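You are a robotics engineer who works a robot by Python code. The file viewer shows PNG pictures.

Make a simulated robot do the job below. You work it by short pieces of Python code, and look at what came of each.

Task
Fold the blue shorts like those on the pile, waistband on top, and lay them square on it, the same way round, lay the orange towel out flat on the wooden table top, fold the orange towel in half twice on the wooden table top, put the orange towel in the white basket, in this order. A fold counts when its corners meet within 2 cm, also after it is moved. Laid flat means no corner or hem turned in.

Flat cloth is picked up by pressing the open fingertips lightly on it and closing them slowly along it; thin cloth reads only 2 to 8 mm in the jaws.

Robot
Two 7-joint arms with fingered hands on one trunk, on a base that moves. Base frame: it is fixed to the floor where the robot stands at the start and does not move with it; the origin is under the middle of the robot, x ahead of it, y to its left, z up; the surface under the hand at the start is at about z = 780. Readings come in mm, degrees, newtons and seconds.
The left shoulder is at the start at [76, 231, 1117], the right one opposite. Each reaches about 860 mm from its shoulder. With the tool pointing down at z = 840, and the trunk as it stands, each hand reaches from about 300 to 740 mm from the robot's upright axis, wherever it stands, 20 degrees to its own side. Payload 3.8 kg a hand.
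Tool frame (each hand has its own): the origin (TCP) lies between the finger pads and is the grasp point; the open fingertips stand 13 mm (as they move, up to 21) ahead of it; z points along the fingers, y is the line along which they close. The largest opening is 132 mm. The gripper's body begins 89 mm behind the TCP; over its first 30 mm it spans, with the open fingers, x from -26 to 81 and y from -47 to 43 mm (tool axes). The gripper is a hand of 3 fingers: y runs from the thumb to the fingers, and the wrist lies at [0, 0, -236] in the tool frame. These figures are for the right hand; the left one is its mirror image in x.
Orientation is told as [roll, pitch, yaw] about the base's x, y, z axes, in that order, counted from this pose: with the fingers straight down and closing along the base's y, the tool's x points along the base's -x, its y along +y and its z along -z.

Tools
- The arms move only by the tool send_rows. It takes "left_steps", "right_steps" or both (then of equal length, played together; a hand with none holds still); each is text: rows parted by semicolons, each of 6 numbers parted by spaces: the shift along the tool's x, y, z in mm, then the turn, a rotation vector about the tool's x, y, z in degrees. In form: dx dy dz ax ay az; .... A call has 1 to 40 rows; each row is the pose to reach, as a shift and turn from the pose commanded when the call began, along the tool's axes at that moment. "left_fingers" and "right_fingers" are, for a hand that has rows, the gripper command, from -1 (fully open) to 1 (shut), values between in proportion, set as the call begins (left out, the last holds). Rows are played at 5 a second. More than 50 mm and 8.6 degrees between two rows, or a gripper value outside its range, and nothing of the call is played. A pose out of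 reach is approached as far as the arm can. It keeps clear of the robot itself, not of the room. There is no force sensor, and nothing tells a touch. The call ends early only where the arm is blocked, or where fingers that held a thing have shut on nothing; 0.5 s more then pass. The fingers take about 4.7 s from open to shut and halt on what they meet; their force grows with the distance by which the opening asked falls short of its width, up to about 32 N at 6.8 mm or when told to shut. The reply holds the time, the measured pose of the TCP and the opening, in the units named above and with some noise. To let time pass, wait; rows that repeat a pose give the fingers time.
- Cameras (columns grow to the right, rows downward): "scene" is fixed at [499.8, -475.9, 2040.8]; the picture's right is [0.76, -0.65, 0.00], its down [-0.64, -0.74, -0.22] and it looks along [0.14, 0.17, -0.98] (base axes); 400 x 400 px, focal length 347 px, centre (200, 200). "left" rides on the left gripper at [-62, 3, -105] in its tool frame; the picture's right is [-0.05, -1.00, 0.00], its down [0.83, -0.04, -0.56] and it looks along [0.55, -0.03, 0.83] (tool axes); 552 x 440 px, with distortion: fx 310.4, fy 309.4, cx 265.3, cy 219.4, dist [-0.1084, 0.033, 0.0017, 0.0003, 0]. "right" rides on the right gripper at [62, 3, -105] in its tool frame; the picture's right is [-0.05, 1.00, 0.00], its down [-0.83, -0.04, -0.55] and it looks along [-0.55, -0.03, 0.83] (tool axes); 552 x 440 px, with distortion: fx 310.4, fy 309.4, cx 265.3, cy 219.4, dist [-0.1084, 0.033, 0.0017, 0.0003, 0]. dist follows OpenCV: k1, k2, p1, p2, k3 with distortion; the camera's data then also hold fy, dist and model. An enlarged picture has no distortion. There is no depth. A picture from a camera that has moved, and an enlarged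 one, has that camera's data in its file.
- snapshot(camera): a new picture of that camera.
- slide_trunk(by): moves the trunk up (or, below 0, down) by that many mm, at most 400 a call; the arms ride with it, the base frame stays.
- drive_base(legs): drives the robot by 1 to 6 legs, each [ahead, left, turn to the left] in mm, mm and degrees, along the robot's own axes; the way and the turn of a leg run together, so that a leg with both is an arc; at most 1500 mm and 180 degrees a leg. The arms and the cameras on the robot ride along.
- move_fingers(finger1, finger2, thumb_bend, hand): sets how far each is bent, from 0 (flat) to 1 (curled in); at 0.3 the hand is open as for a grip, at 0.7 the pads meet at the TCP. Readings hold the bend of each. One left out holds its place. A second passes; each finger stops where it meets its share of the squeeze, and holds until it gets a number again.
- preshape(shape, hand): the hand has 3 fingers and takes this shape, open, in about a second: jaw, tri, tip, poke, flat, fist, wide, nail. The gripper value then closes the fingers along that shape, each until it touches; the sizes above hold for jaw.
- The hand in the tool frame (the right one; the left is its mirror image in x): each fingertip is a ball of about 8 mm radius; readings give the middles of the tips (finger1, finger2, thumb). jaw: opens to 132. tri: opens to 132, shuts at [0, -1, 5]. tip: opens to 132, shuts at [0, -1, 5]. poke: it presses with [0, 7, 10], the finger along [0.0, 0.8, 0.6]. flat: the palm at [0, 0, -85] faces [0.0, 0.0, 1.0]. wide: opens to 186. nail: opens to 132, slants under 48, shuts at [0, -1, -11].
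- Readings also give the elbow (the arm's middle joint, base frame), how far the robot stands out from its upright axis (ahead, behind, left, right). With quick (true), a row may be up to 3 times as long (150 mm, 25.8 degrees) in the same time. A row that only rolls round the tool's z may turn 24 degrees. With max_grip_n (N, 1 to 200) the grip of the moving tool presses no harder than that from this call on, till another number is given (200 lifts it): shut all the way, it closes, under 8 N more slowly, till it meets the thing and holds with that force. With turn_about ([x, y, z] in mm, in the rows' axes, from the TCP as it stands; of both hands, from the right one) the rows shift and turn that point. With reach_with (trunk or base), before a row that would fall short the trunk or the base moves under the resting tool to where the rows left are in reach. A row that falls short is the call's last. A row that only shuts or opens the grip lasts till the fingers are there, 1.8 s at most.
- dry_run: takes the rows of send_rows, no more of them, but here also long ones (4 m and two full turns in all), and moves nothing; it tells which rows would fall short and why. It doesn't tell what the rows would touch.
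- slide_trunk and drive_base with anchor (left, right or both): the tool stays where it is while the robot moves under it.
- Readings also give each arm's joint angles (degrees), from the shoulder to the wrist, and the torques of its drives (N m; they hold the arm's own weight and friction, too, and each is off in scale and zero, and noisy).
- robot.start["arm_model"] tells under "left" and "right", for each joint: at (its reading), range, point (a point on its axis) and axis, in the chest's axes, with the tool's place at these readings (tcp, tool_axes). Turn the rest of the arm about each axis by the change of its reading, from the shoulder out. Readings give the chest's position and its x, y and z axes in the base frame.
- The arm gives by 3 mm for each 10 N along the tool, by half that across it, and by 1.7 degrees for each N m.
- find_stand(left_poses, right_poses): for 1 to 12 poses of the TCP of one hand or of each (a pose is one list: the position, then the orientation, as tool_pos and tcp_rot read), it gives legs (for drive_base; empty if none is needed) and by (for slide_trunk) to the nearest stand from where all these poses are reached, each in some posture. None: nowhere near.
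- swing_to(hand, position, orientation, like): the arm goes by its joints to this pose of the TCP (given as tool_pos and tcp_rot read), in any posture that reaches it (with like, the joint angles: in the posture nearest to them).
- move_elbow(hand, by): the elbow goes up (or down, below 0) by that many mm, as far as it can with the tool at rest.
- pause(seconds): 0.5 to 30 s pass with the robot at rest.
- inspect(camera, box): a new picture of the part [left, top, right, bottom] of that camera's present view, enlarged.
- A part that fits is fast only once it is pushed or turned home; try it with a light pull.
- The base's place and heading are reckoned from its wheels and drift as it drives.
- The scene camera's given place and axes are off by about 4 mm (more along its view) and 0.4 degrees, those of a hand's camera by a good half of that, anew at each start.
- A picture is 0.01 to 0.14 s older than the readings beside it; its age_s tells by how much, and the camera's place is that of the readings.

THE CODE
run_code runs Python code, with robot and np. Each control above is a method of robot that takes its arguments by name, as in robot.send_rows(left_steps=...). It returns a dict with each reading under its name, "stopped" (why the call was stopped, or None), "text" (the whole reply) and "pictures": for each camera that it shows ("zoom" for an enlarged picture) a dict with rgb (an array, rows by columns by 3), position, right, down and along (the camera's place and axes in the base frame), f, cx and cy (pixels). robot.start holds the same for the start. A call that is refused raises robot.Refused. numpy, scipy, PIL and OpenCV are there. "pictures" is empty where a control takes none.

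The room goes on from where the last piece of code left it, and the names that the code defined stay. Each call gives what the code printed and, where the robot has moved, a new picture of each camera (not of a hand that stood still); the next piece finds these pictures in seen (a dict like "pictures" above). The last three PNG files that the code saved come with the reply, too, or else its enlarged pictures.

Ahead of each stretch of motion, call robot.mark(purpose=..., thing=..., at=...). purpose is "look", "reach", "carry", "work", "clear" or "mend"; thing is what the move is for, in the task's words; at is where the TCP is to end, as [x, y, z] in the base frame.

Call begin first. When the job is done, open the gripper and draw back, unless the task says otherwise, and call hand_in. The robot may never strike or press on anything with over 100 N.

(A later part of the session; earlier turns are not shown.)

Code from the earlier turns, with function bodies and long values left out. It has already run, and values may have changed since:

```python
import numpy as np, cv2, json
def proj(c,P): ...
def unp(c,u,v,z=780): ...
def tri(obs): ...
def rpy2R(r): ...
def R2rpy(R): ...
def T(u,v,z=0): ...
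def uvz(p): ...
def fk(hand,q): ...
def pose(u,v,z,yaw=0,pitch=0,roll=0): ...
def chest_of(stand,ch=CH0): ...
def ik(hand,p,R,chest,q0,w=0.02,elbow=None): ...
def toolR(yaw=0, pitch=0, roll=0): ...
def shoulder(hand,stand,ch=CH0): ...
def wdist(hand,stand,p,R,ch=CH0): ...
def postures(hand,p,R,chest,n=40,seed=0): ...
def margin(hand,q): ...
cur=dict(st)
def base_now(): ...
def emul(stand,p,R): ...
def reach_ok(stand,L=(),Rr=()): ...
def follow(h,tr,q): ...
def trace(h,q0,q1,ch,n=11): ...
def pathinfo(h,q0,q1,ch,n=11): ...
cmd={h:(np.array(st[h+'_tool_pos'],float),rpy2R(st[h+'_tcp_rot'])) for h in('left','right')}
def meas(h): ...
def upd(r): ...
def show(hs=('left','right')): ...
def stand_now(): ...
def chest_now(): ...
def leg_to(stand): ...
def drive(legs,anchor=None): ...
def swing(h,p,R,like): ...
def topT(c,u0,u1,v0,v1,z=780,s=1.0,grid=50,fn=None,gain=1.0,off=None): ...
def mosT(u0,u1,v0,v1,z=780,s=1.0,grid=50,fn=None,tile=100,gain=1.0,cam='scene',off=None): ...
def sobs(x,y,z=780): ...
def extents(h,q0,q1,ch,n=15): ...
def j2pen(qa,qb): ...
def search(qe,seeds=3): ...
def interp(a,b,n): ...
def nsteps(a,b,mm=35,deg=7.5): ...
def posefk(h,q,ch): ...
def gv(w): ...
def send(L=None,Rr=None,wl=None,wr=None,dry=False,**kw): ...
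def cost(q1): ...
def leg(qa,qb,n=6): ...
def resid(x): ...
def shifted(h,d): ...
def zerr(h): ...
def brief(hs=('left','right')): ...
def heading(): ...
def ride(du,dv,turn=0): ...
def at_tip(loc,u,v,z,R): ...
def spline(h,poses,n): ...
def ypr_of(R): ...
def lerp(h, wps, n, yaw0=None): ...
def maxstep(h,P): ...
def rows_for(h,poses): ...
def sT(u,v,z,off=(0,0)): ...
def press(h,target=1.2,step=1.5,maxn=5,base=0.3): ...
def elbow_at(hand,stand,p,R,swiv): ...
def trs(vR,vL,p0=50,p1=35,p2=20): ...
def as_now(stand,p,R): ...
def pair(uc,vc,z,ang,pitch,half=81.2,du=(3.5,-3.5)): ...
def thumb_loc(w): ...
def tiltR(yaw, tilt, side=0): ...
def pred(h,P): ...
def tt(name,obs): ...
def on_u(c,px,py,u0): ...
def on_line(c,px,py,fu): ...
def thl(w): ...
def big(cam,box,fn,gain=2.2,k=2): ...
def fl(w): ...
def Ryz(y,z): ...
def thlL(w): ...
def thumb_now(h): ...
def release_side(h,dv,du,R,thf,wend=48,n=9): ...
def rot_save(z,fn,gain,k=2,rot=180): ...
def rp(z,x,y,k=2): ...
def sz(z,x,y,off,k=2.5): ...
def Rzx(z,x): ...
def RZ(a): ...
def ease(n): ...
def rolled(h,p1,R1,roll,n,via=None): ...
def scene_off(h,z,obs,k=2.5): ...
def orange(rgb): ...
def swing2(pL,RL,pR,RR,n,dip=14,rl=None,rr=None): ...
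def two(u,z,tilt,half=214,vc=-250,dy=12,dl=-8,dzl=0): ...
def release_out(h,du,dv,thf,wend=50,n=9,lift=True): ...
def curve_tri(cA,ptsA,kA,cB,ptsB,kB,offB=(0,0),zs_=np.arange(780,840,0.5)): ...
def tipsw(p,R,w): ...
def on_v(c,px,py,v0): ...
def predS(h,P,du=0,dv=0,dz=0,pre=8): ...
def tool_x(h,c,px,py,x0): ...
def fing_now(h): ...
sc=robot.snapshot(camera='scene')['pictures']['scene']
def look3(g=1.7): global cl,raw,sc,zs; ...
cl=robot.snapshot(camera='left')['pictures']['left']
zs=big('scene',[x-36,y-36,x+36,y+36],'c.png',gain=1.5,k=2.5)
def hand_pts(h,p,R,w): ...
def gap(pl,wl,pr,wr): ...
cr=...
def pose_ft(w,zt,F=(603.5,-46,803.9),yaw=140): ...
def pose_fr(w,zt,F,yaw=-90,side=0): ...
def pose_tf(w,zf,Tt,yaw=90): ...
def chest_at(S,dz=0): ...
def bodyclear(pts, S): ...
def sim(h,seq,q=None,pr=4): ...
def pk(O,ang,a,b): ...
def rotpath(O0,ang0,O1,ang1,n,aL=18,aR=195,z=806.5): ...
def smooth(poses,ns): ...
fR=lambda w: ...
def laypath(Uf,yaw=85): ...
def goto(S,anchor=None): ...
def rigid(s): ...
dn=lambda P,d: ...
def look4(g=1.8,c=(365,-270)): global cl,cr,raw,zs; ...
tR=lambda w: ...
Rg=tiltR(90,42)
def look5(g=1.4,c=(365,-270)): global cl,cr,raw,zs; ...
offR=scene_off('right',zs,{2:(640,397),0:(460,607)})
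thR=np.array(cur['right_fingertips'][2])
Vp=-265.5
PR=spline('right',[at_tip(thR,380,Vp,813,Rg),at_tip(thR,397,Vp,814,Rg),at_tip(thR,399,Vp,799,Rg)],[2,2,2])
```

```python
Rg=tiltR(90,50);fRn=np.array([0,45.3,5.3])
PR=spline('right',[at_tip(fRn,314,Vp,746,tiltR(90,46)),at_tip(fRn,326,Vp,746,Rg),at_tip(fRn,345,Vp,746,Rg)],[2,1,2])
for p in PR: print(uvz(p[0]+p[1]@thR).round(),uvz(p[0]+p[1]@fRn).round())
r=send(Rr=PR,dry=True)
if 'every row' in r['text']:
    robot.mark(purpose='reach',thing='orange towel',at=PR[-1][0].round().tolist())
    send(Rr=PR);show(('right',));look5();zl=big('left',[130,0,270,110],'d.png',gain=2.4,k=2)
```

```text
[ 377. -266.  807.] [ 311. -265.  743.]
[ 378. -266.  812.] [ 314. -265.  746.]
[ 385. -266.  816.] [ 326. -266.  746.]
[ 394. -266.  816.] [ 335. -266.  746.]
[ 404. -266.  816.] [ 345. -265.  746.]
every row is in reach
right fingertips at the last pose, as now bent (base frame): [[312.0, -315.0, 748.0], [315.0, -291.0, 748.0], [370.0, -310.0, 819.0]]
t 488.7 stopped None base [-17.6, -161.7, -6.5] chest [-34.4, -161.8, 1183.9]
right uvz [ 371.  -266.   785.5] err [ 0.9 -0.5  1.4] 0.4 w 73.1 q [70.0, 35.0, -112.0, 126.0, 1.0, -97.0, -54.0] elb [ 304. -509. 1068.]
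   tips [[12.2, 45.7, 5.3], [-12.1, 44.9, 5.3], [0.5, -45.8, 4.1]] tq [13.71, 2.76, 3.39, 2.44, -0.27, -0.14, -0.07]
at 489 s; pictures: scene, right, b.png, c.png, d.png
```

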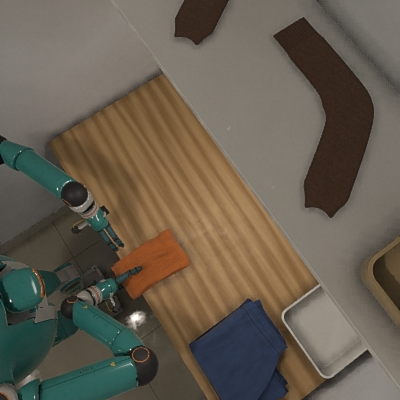

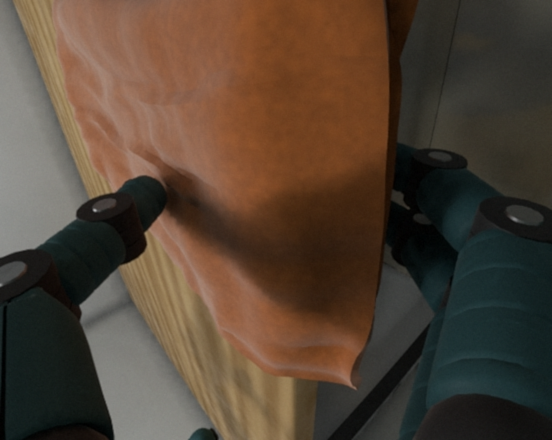

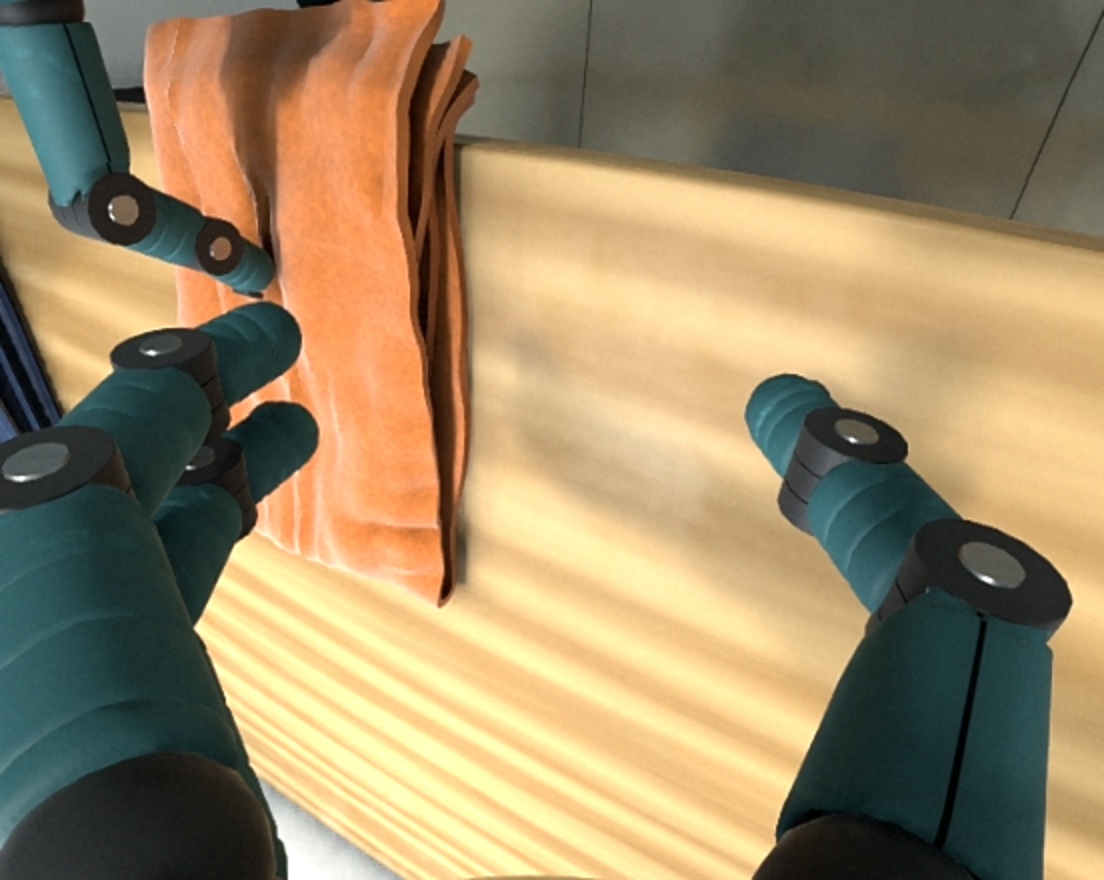

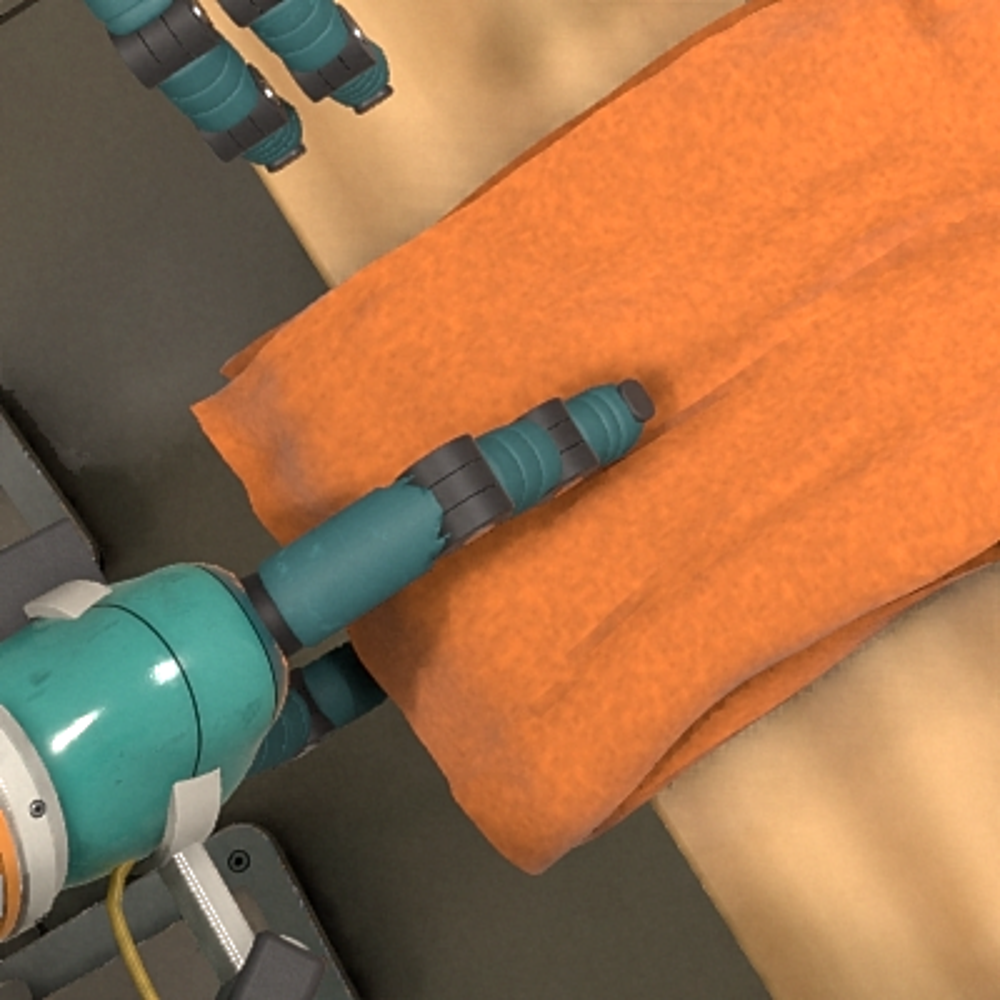

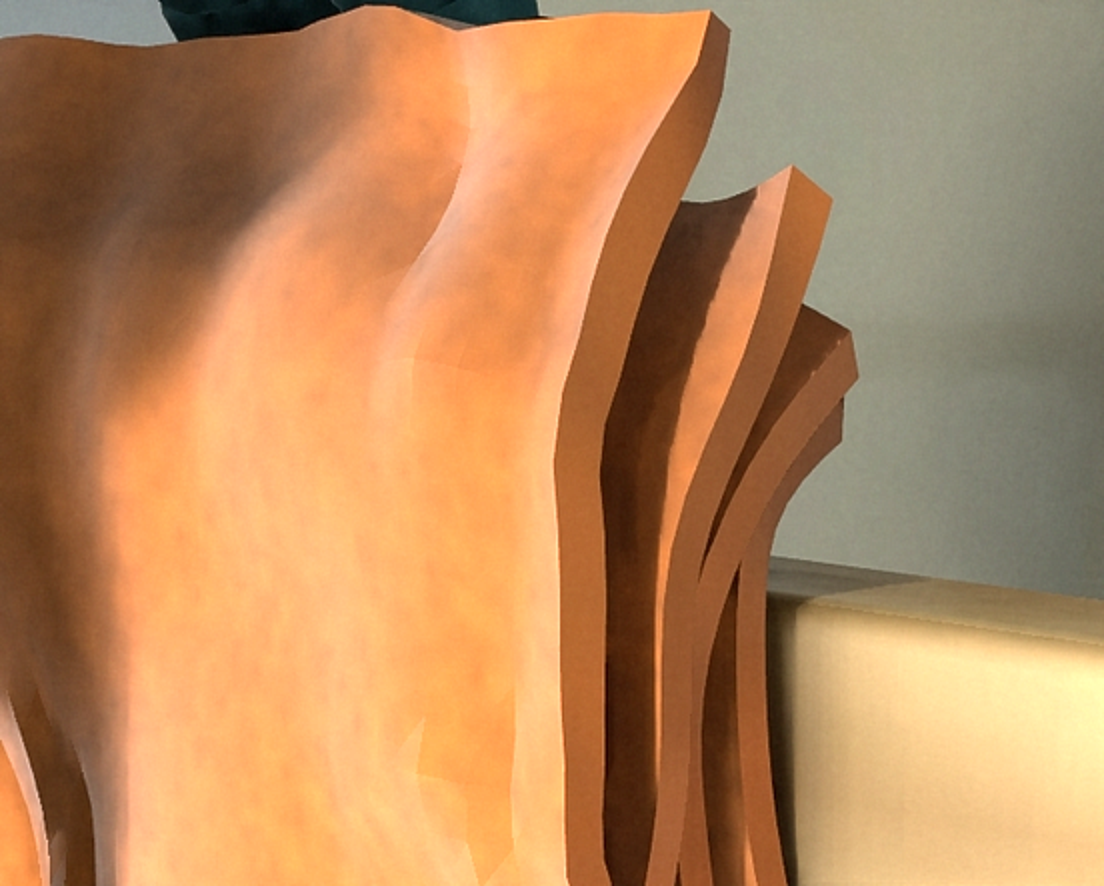

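```python
oL=(5.3,7.5)
tt('L4',[(zl,712/2,12/2),sz(zs,190,408,oL)]);tt('L3',[(zl,793/2,166/2),sz(zs,221,371,oL)])
tt('L4 r',[(cr,354,389),sz(zs,190,408,offR)])
for nm,p,v in [('L2',(850,332),-195),('L1',(843,400),-199.5),('L1b',(840,440),-199.5),('L3',(793,166),-195),('L4',(712,12),-199)]: print(nm,on_v(zl,p[0]/2,p[1]/2,v))
print('L1 edge',[on_v(zl,p[0]/2,p[1]/2,-199.5) for p in [(840,440),(800,490),(772,540),(765,620),(775,800)]])
print('L2 edge',[on_v(zl,p[0]/2,p[1]/2,-195) for p in [(850,332),(790,410),(740,500),(705,590)]])
print('L3 edge',[on_v(zl,p[0]/2,p[1]/2,-196) for p in [(793,166),(755,310),(700,460),(668,600)]])
print('L4 edge',[on_v(zl,p[0]/2,p[1]/2,-199) for p in [(712,12),(650,140),(590,280),(555,450),(560,620)]])
```

```text
L4 [ 317.8 -198.   784.5] [1.3 1.3]
L3 [ 327.3 -193.9  780. ] [1. 1.]
L4 r [ 317.1 -204.9  789.5] [0.5 0.5]
L2 [340.0, -195.0, 770.0]
L1 [345.0, -200.0, 763.0]
L1b [348.0, -200.0, 764.0]
L3 [328.0, -195.0, 778.0]
L4 [319.0, -199.0, 783.0]
L1 edge [[348.0, -200.0, 764.0], [352.0, -200.0, 771.0], [355.0, -200.0, 775.0], [361.0, -200.0, 776.0], [377.0, -200.0, 775.0]]
L2 edge [[340.0, -195.0, 770.0], [345.0, -195.0, 779.0], [351.0, -195.0, 786.0], [357.0, -195.0, 792.0]]
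L3 edge [[328.0, -196.0, 776.0], [338.0, -196.0, 782.0], [348.0, -196.0, 790.0], [358.0, -196.0, 795.0]]
L4 edge [[319.0, -199.0, 783.0], [327.0, -199.0, 791.0], [336.0, -199.0, 799.0], [347.0, -199.0, 804.0], [358.0, -199.0, 805.0]]
at 489 s; pictures: none, as the robot has not moved
```

```python
PR=spline('right',[at_tip(fRn,350,Vp,746,Rg),at_tip(fRn,345,Vp,756,Rg),at_tip(fRn,341,Vp,767,Rg),at_tip(fRn,342,Vp,778,Rg)],[1,1,1,2])
robot.mark(purpose='reach',thing='orange towel',at=PR[-1][0].round().tolist())
send(Rr=PR);show(('right',));look5(g=1.9);zl=big('left',[130,0,270,110],'c.png',gain=2.4,k=2)
```

```text
t 490.1 stopped None base [-17.6, -161.7, -6.5] chest [-34.4, -161.8, 1183.9]
right uvz [ 367.8 -266.8  817.9] err [ 0.7 -1.3  1.8] 0.3 w 73.1 q [72.0, 37.0, -110.0, 132.0, 4.0, -100.0, -55.0] elb [ 310. -513. 1084.]
   tips [[12.2, 45.7, 5.3], [-12.1, 44.9, 5.3], [0.5, -45.8, 4.1]] tq [13.37, 2.76, 3.66, 2.61, -0.37, -0.17, -0.06]
at 490 s; pictures: scene, right, a.png, b.png, c.png
```

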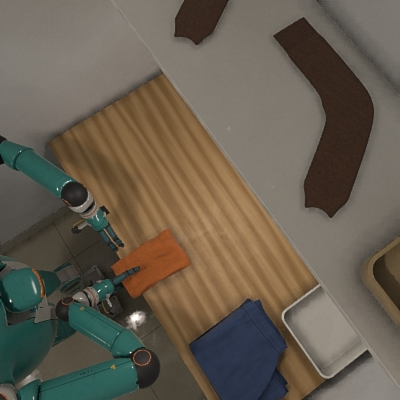

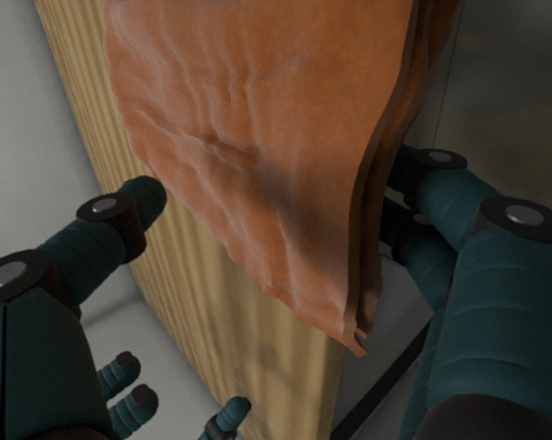

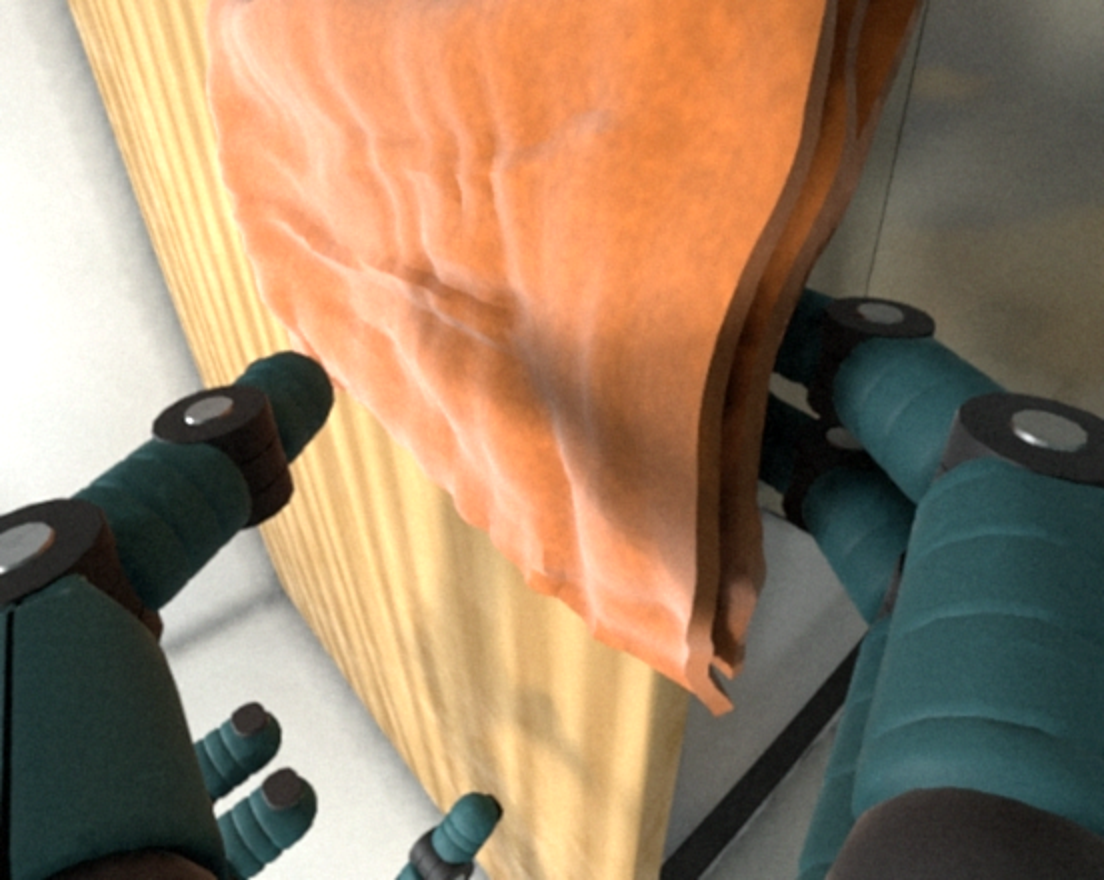

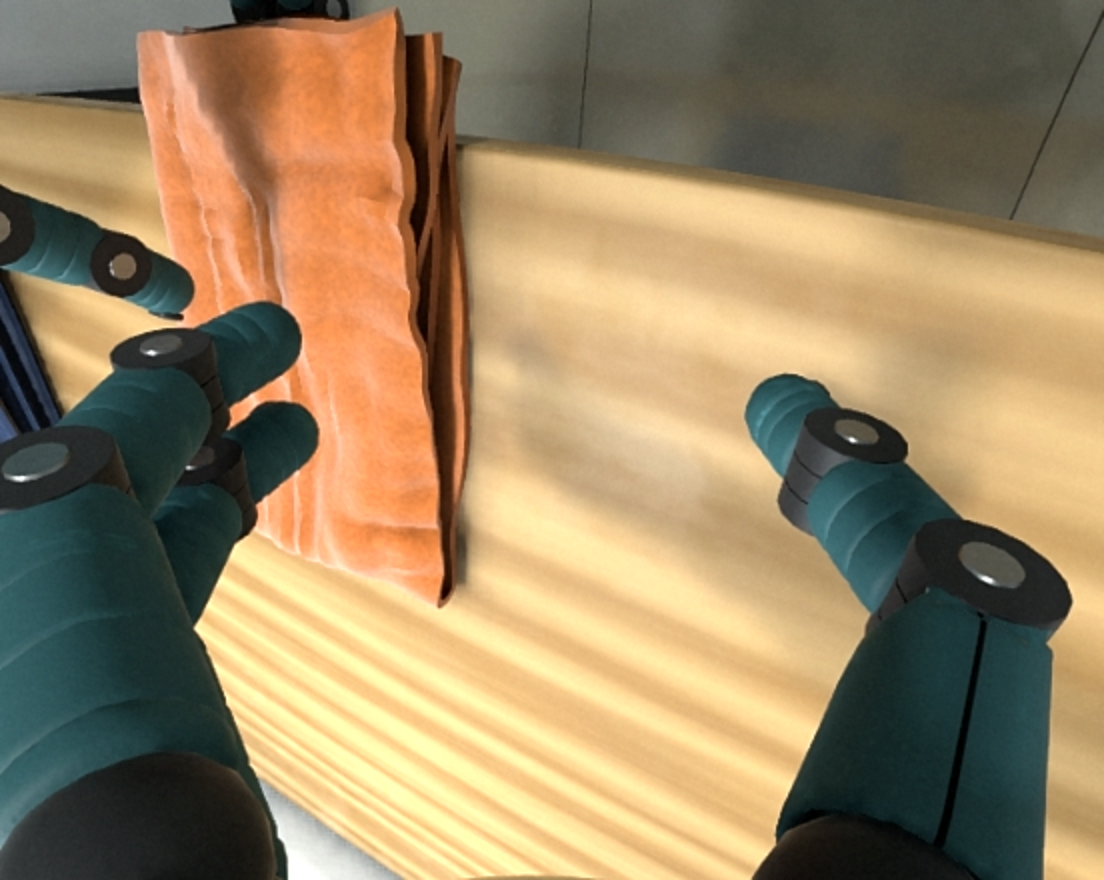

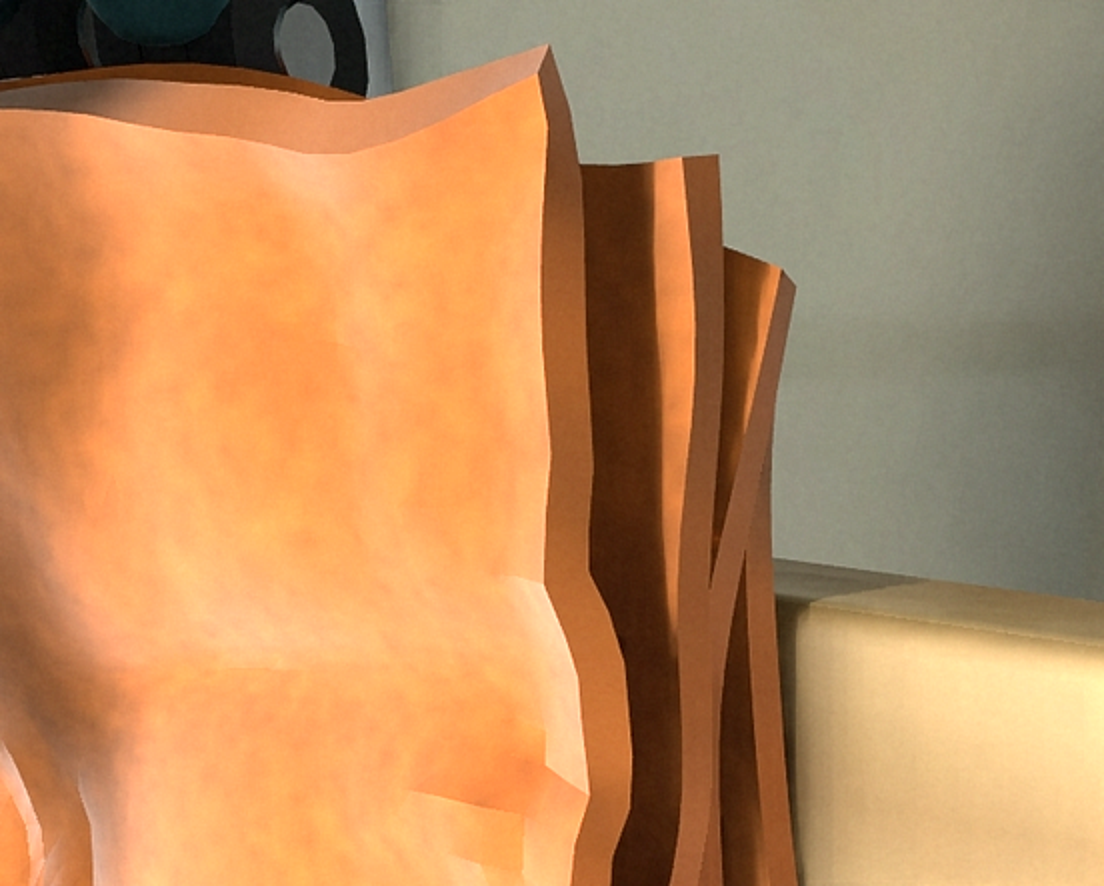

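```python
x,y=proj(sc,T(345,-270,800));zs=big('scene',[x-28,y-28,x+28,y+28],'d.png',gain=1.7,k=2.5)
zr=big('right',[300,90,470,380],'e.png',gain=3.0,k=1.5)
for nm,p,v in [('L4',(540,75),-198),('L3',(682,157),-194),('L2',(780,268),-194.5)]: print(nm,on_v(zl,p[0]/2,p[1]/2,v))
```

```text
L4 [324.0, -198.0, 805.0]
L3 [328.0, -194.0, 794.0]
L2 [335.0, -194.0, 781.0]
at 490 s; pictures: d.png, e.png
```

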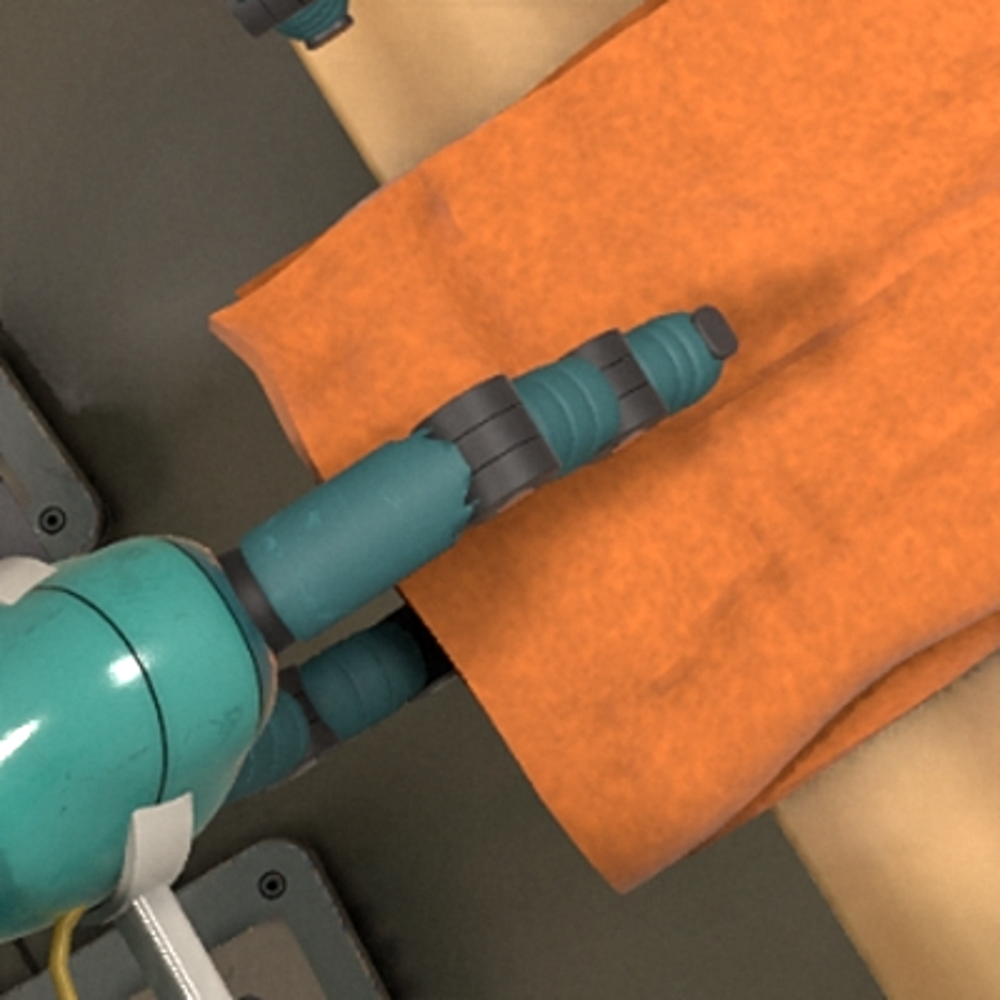

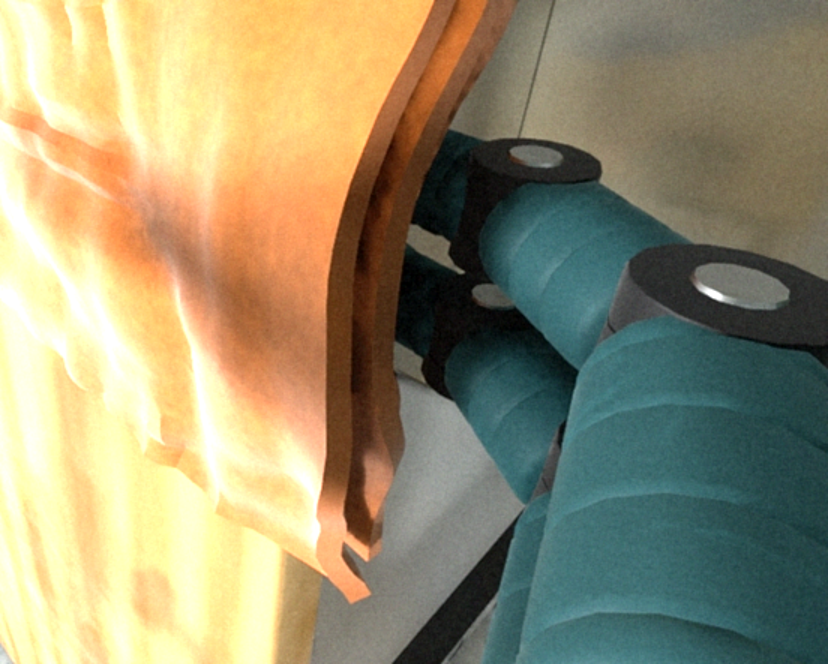

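```python
PC=[]
for i in range(1,15):
    w=max(73-5.6*i,12);s=min(i/11,1)
    PC.append(at_tip(np.array([0,w/2+8,5.0]),342+3*s,Vp,778+9*s,Rg))
print(tipsw(*PC[-1],12))
robot.mark(purpose='reach',thing='orange towel',at=PC[-1][0].round().tolist())
send(Rr=PC,wr=0);show(('right',));look5(g=1.9);zr=big('right',[190,80,400,380],'c.png',gain=2.6,k=1.8)
```

```text
(array([ 362.97605205, -265.9       ,  809.51203129]), array([ 345.16818492, -265.5       ,  787.51157974]))
t 493.4 stopped None base [-17.6, -161.7, -6.5] chest [-34.4, -161.8, 1183.9]
right uvz [ 350.9 -266.4  802.1] err [ 0.7 -0.9  1.2] 0.3 w 0.9 q [70.0, 35.0, -112.0, 131.0, 1.0, -102.0, -54.0] elb [ 304. -508. 1066.]
   tips [[12.4, 8.2, 7.1], [-12.1, 10.9, 5.3], [-0.3, -17.0, 5.7]] tq [13.09, 2.49, 3.44, 2.85, -0.32, -0.2, -0.05]
at 494 s; pictures: scene, right, a.png, b.png, c.png
```

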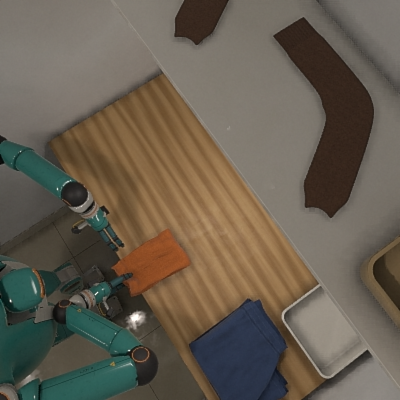

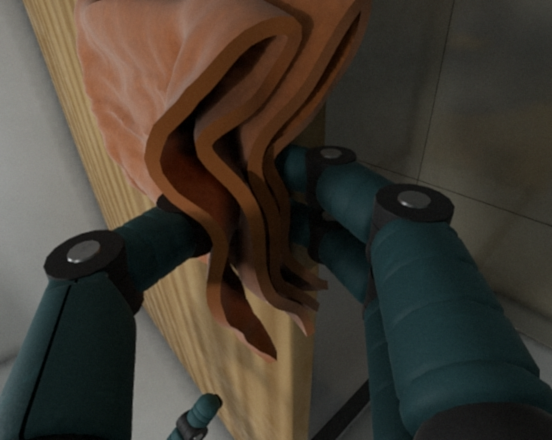

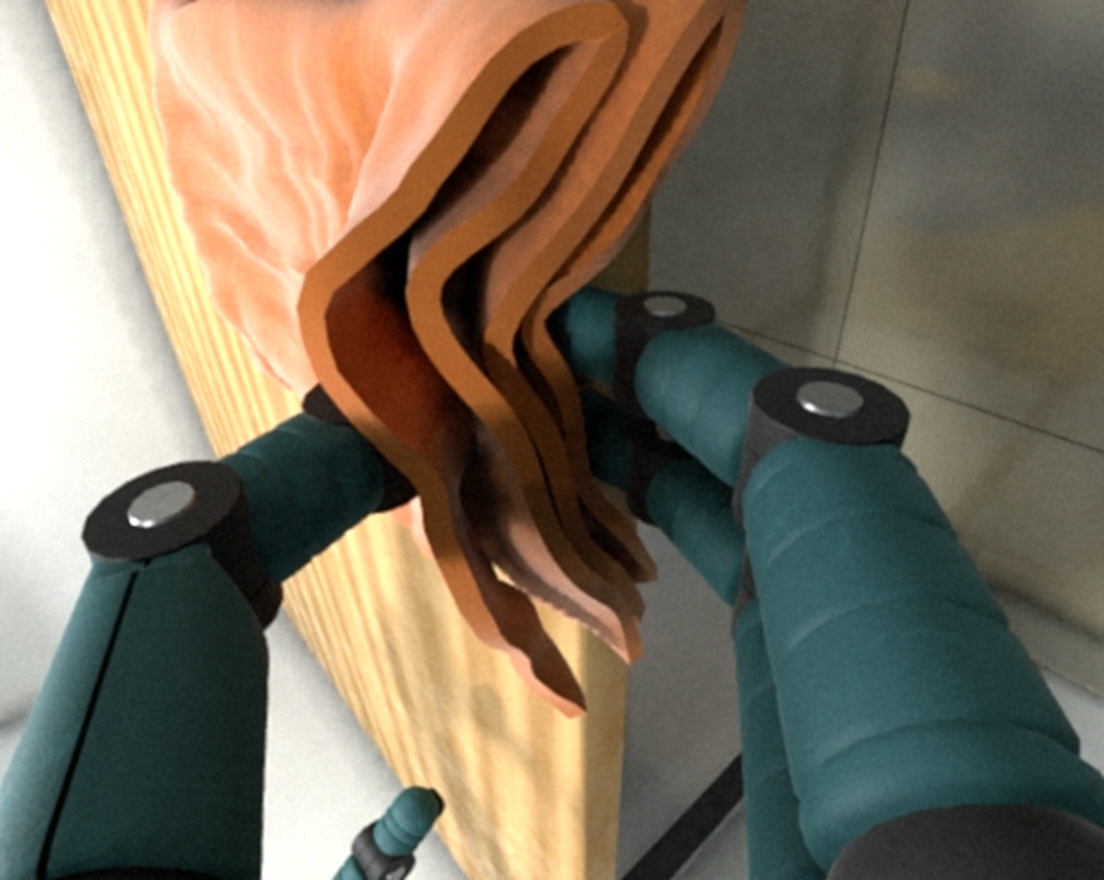

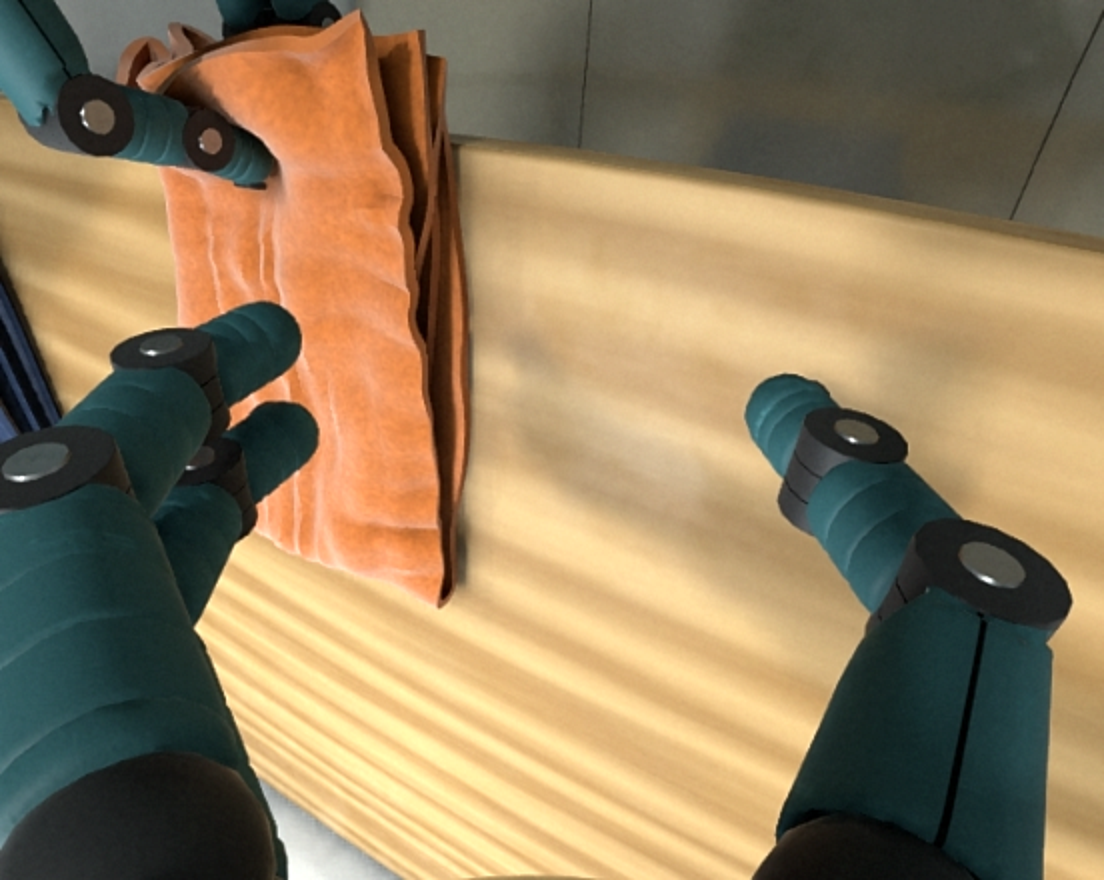

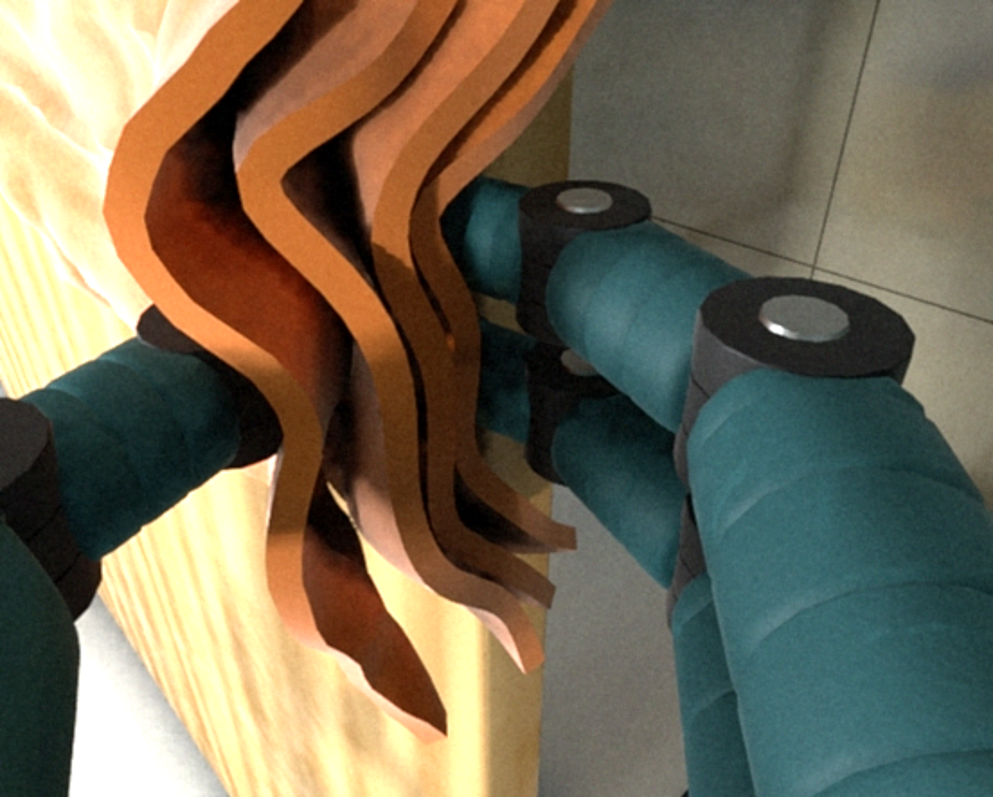

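```python
PR=spline('right',[(T(372,Vp,850),tiltR(90,50)),(T(430,Vp-2,935),tiltR(90,50)),(T(510,Vp-4,1005),tiltR(90,48)),(T(585,Vp-6,1030),tiltR(90,48))],[3,4,4,4])
print(maxstep('right',PR),min(gap(cmd['left'],91,p,12) for p in PR));sim('right',[(stand_now(),0,p) for p in PR],pr=3)
robot.mark(purpose='carry',thing='orange towel',at=PR[-1][0].round().tolist())
send(Rr=PR);show(('right',));look5(g=1.7,c=(585,-240))
```

```text
(np.float64(28.6), np.float64(0.5)) 49.7
right [   1. -163.    0.] [ 356. -265.  816.] [  71.   36. -110.  133.    3. -102.  -55.] 0.0 elb [ 308. -510. 1077.] body 75
right [   1. -163.    0.] [ 413. -267.  914.] [ 84.  46. -98. 138.  20. -96. -62.] 0.0 elb [ 320. -536. 1165.] body 131
right [   1. -163.    0.] [ 510. -270. 1005.] [ 95.  54. -88. 126.  41. -80. -78.] 0.0 elb [ 307. -557. 1242.] body 230
right [   1. -163.    0.] [ 585. -272. 1030.] [ 97.  53. -86. 110.  46. -71. -89.] 0.0 elb [ 311. -547. 1252.] body 298
t 497.3 stopped None base [-17.6, -161.7, -6.5] chest [-34.2, -161.9, 1183.8]
right uvz [ 585.2 -271.8 1032.3] err [ 0.2 -0.3  2.3] 0.3 w 2.1 q [97.0, 53.0, -86.0, 110.0, 46.0, -71.0, -89.0] elb [ 311. -547. 1252.]
   tips [[11.8, 7.1, 6.3], [-12.1, 7.9, 4.8], [0.8, -13.9, 4.8]] tq [17.66, 4.11, 6.11, -1.11, -0.55, 0.15, -0.06]
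at 498 s; pictures: scene, right, a.png, b.png, c.png
```

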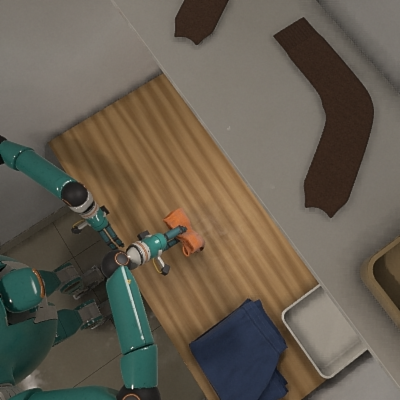

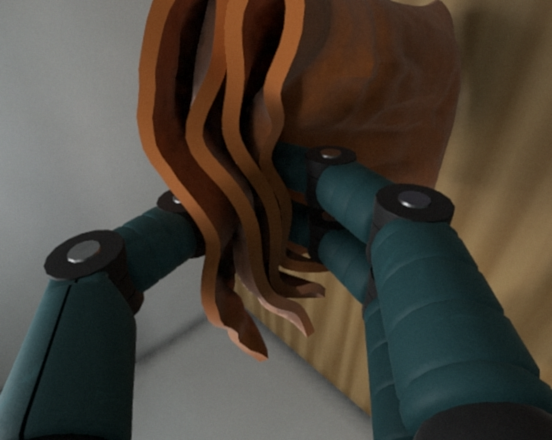

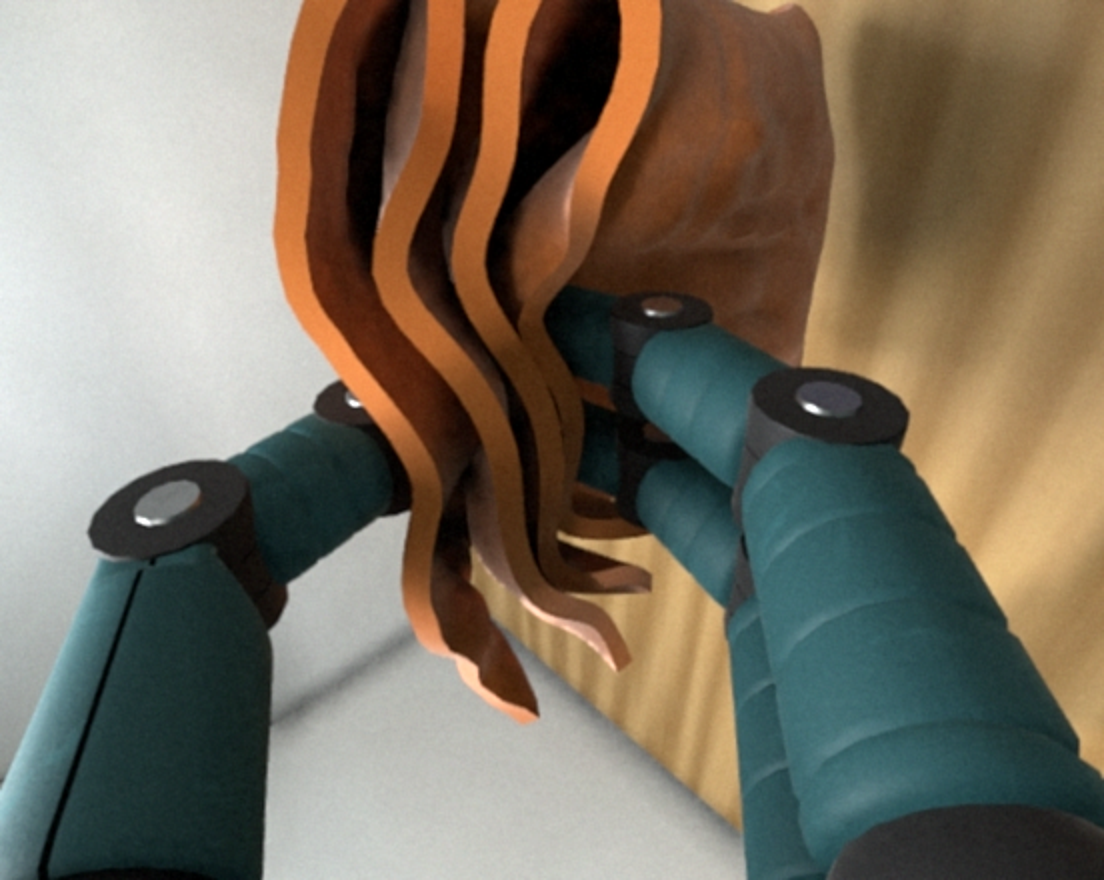

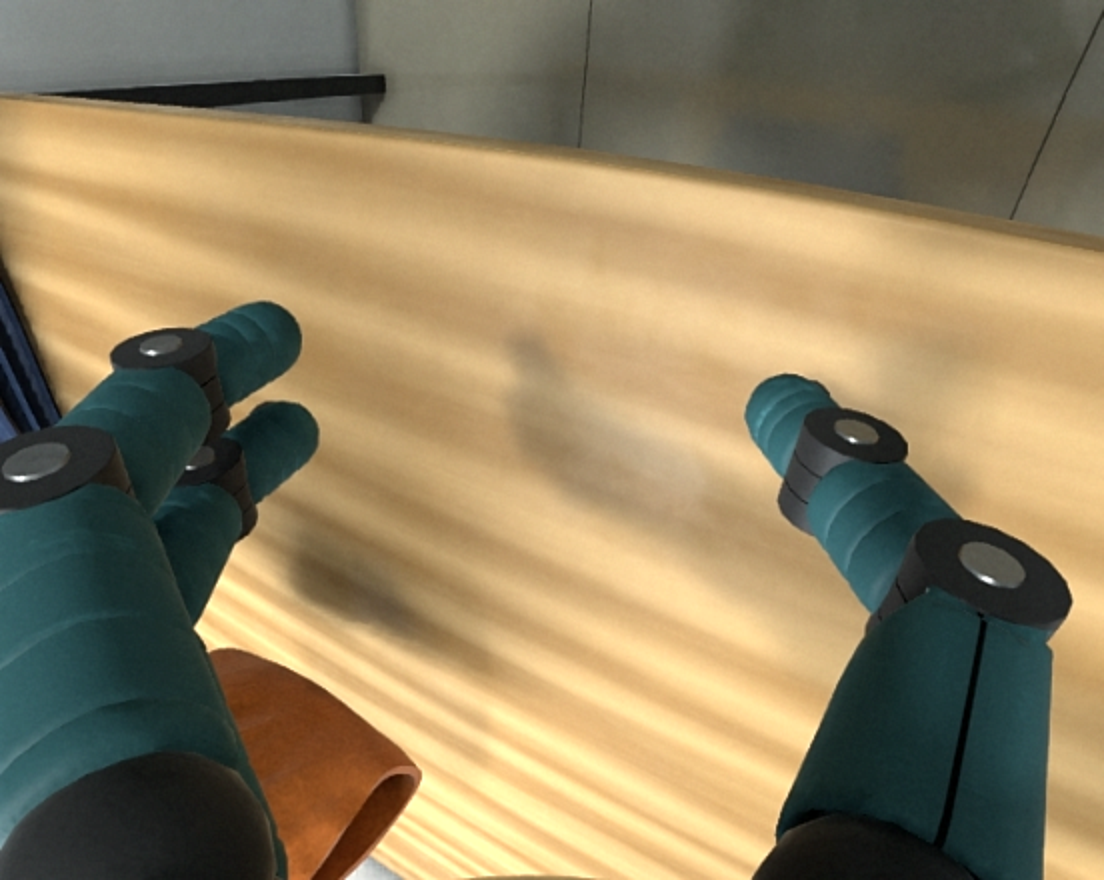

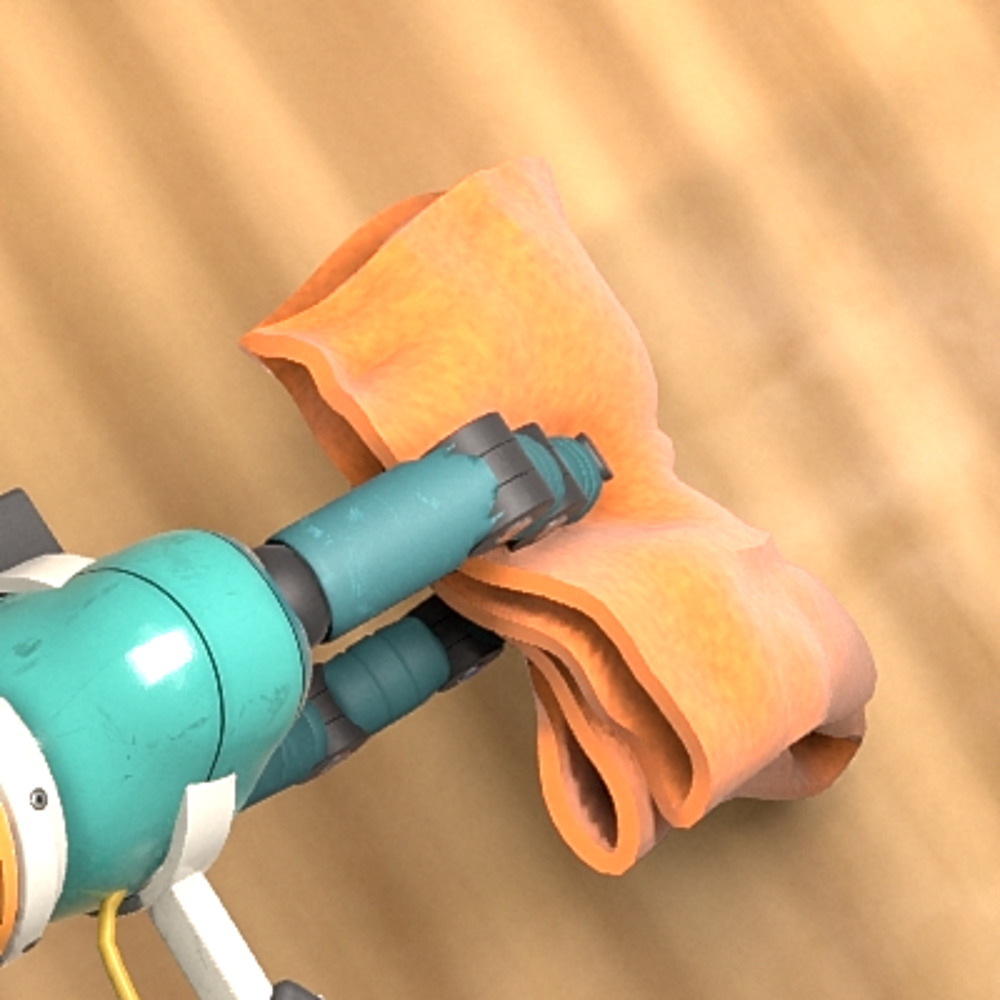

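```python
for v in (-195,-205,-215): print('left bottom',on_v(cl,421/2,772/2,v))
for v in (-340,-350,-360): print('right bottom',on_v(cl,215/2,650/2,v))
tt('bottom right',[(cl,215/2,650/2),(cr,803/2,8/2)])
print([uvz(unp(cr,x/2,y/2,822)).round().tolist() for x,y in [(803,8),(833,160),(803,360)]])
```

```text
left bottom [661.0, -195.0, 825.0]
left bottom [690.0, -205.0, 813.0]
left bottom [719.0, -215.0, 802.0]
right bottom [646.0, -340.0, 834.0]
right bottom [658.0, -350.0, 829.0]
right bottom [670.0, -360.0, 824.0]
bottom right [ 646.3 -342.5  832.5] [1.5 1.5]
[[650.0, -344.0, 822.0], [627.0, -287.0, 822.0], [624.0, -192.0, 822.0]]
at 498 s; pictures: none, as the robot has not moved
```

```python
Vq=-272
K=[(562,985,48),(522,938,40),(476,891,30),(434,847,18),(404,816,10)]
PR=spline('right',[(T(u,Vq,z),tiltR(90,t)) for u,z,t in K],[3,3,3,3,3])
print(maxstep('right',PR),min(gap(cmd['left'],91,p,12) for p in PR))
robot.mark(purpose='mend',thing='orange towel, corners',at=PR[-1][0].round().tolist())
send(Rr=PR);show(('right',));print(thumb_now('right'),fing_now('right'));look5(g=1.7,c=(430,-270))
```

```text
(np.float64(22.3), np.float64(4.0)) 20.3
t 501.7 stopped None base [-17.6, -161.7, -6.5] chest [-35.0, -161.8, 1184.1]
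right uvz [ 403.9 -272.4  817.2] err [-0.1 -0.4  1.2] 0.3 w 2.7 q [82.0, 47.0, -92.0, 114.0, 65.0, -69.0, -90.0] elb [ 314. -546. 1163.]
   tips [[12.7, 8.1, 6.0], [-12.1, 7.9, 4.8], [0.6, -12.0, 4.2]] tq [15.7, 3.1, 4.96, 0.48, -0.07, 0.15, -0.05]
[ 416.54701538 -272.6         813.94758557] [ 397.05923814 -272.3         809.29285271]
at 502 s; pictures: scene, right, a.png, b.png, c.png
```

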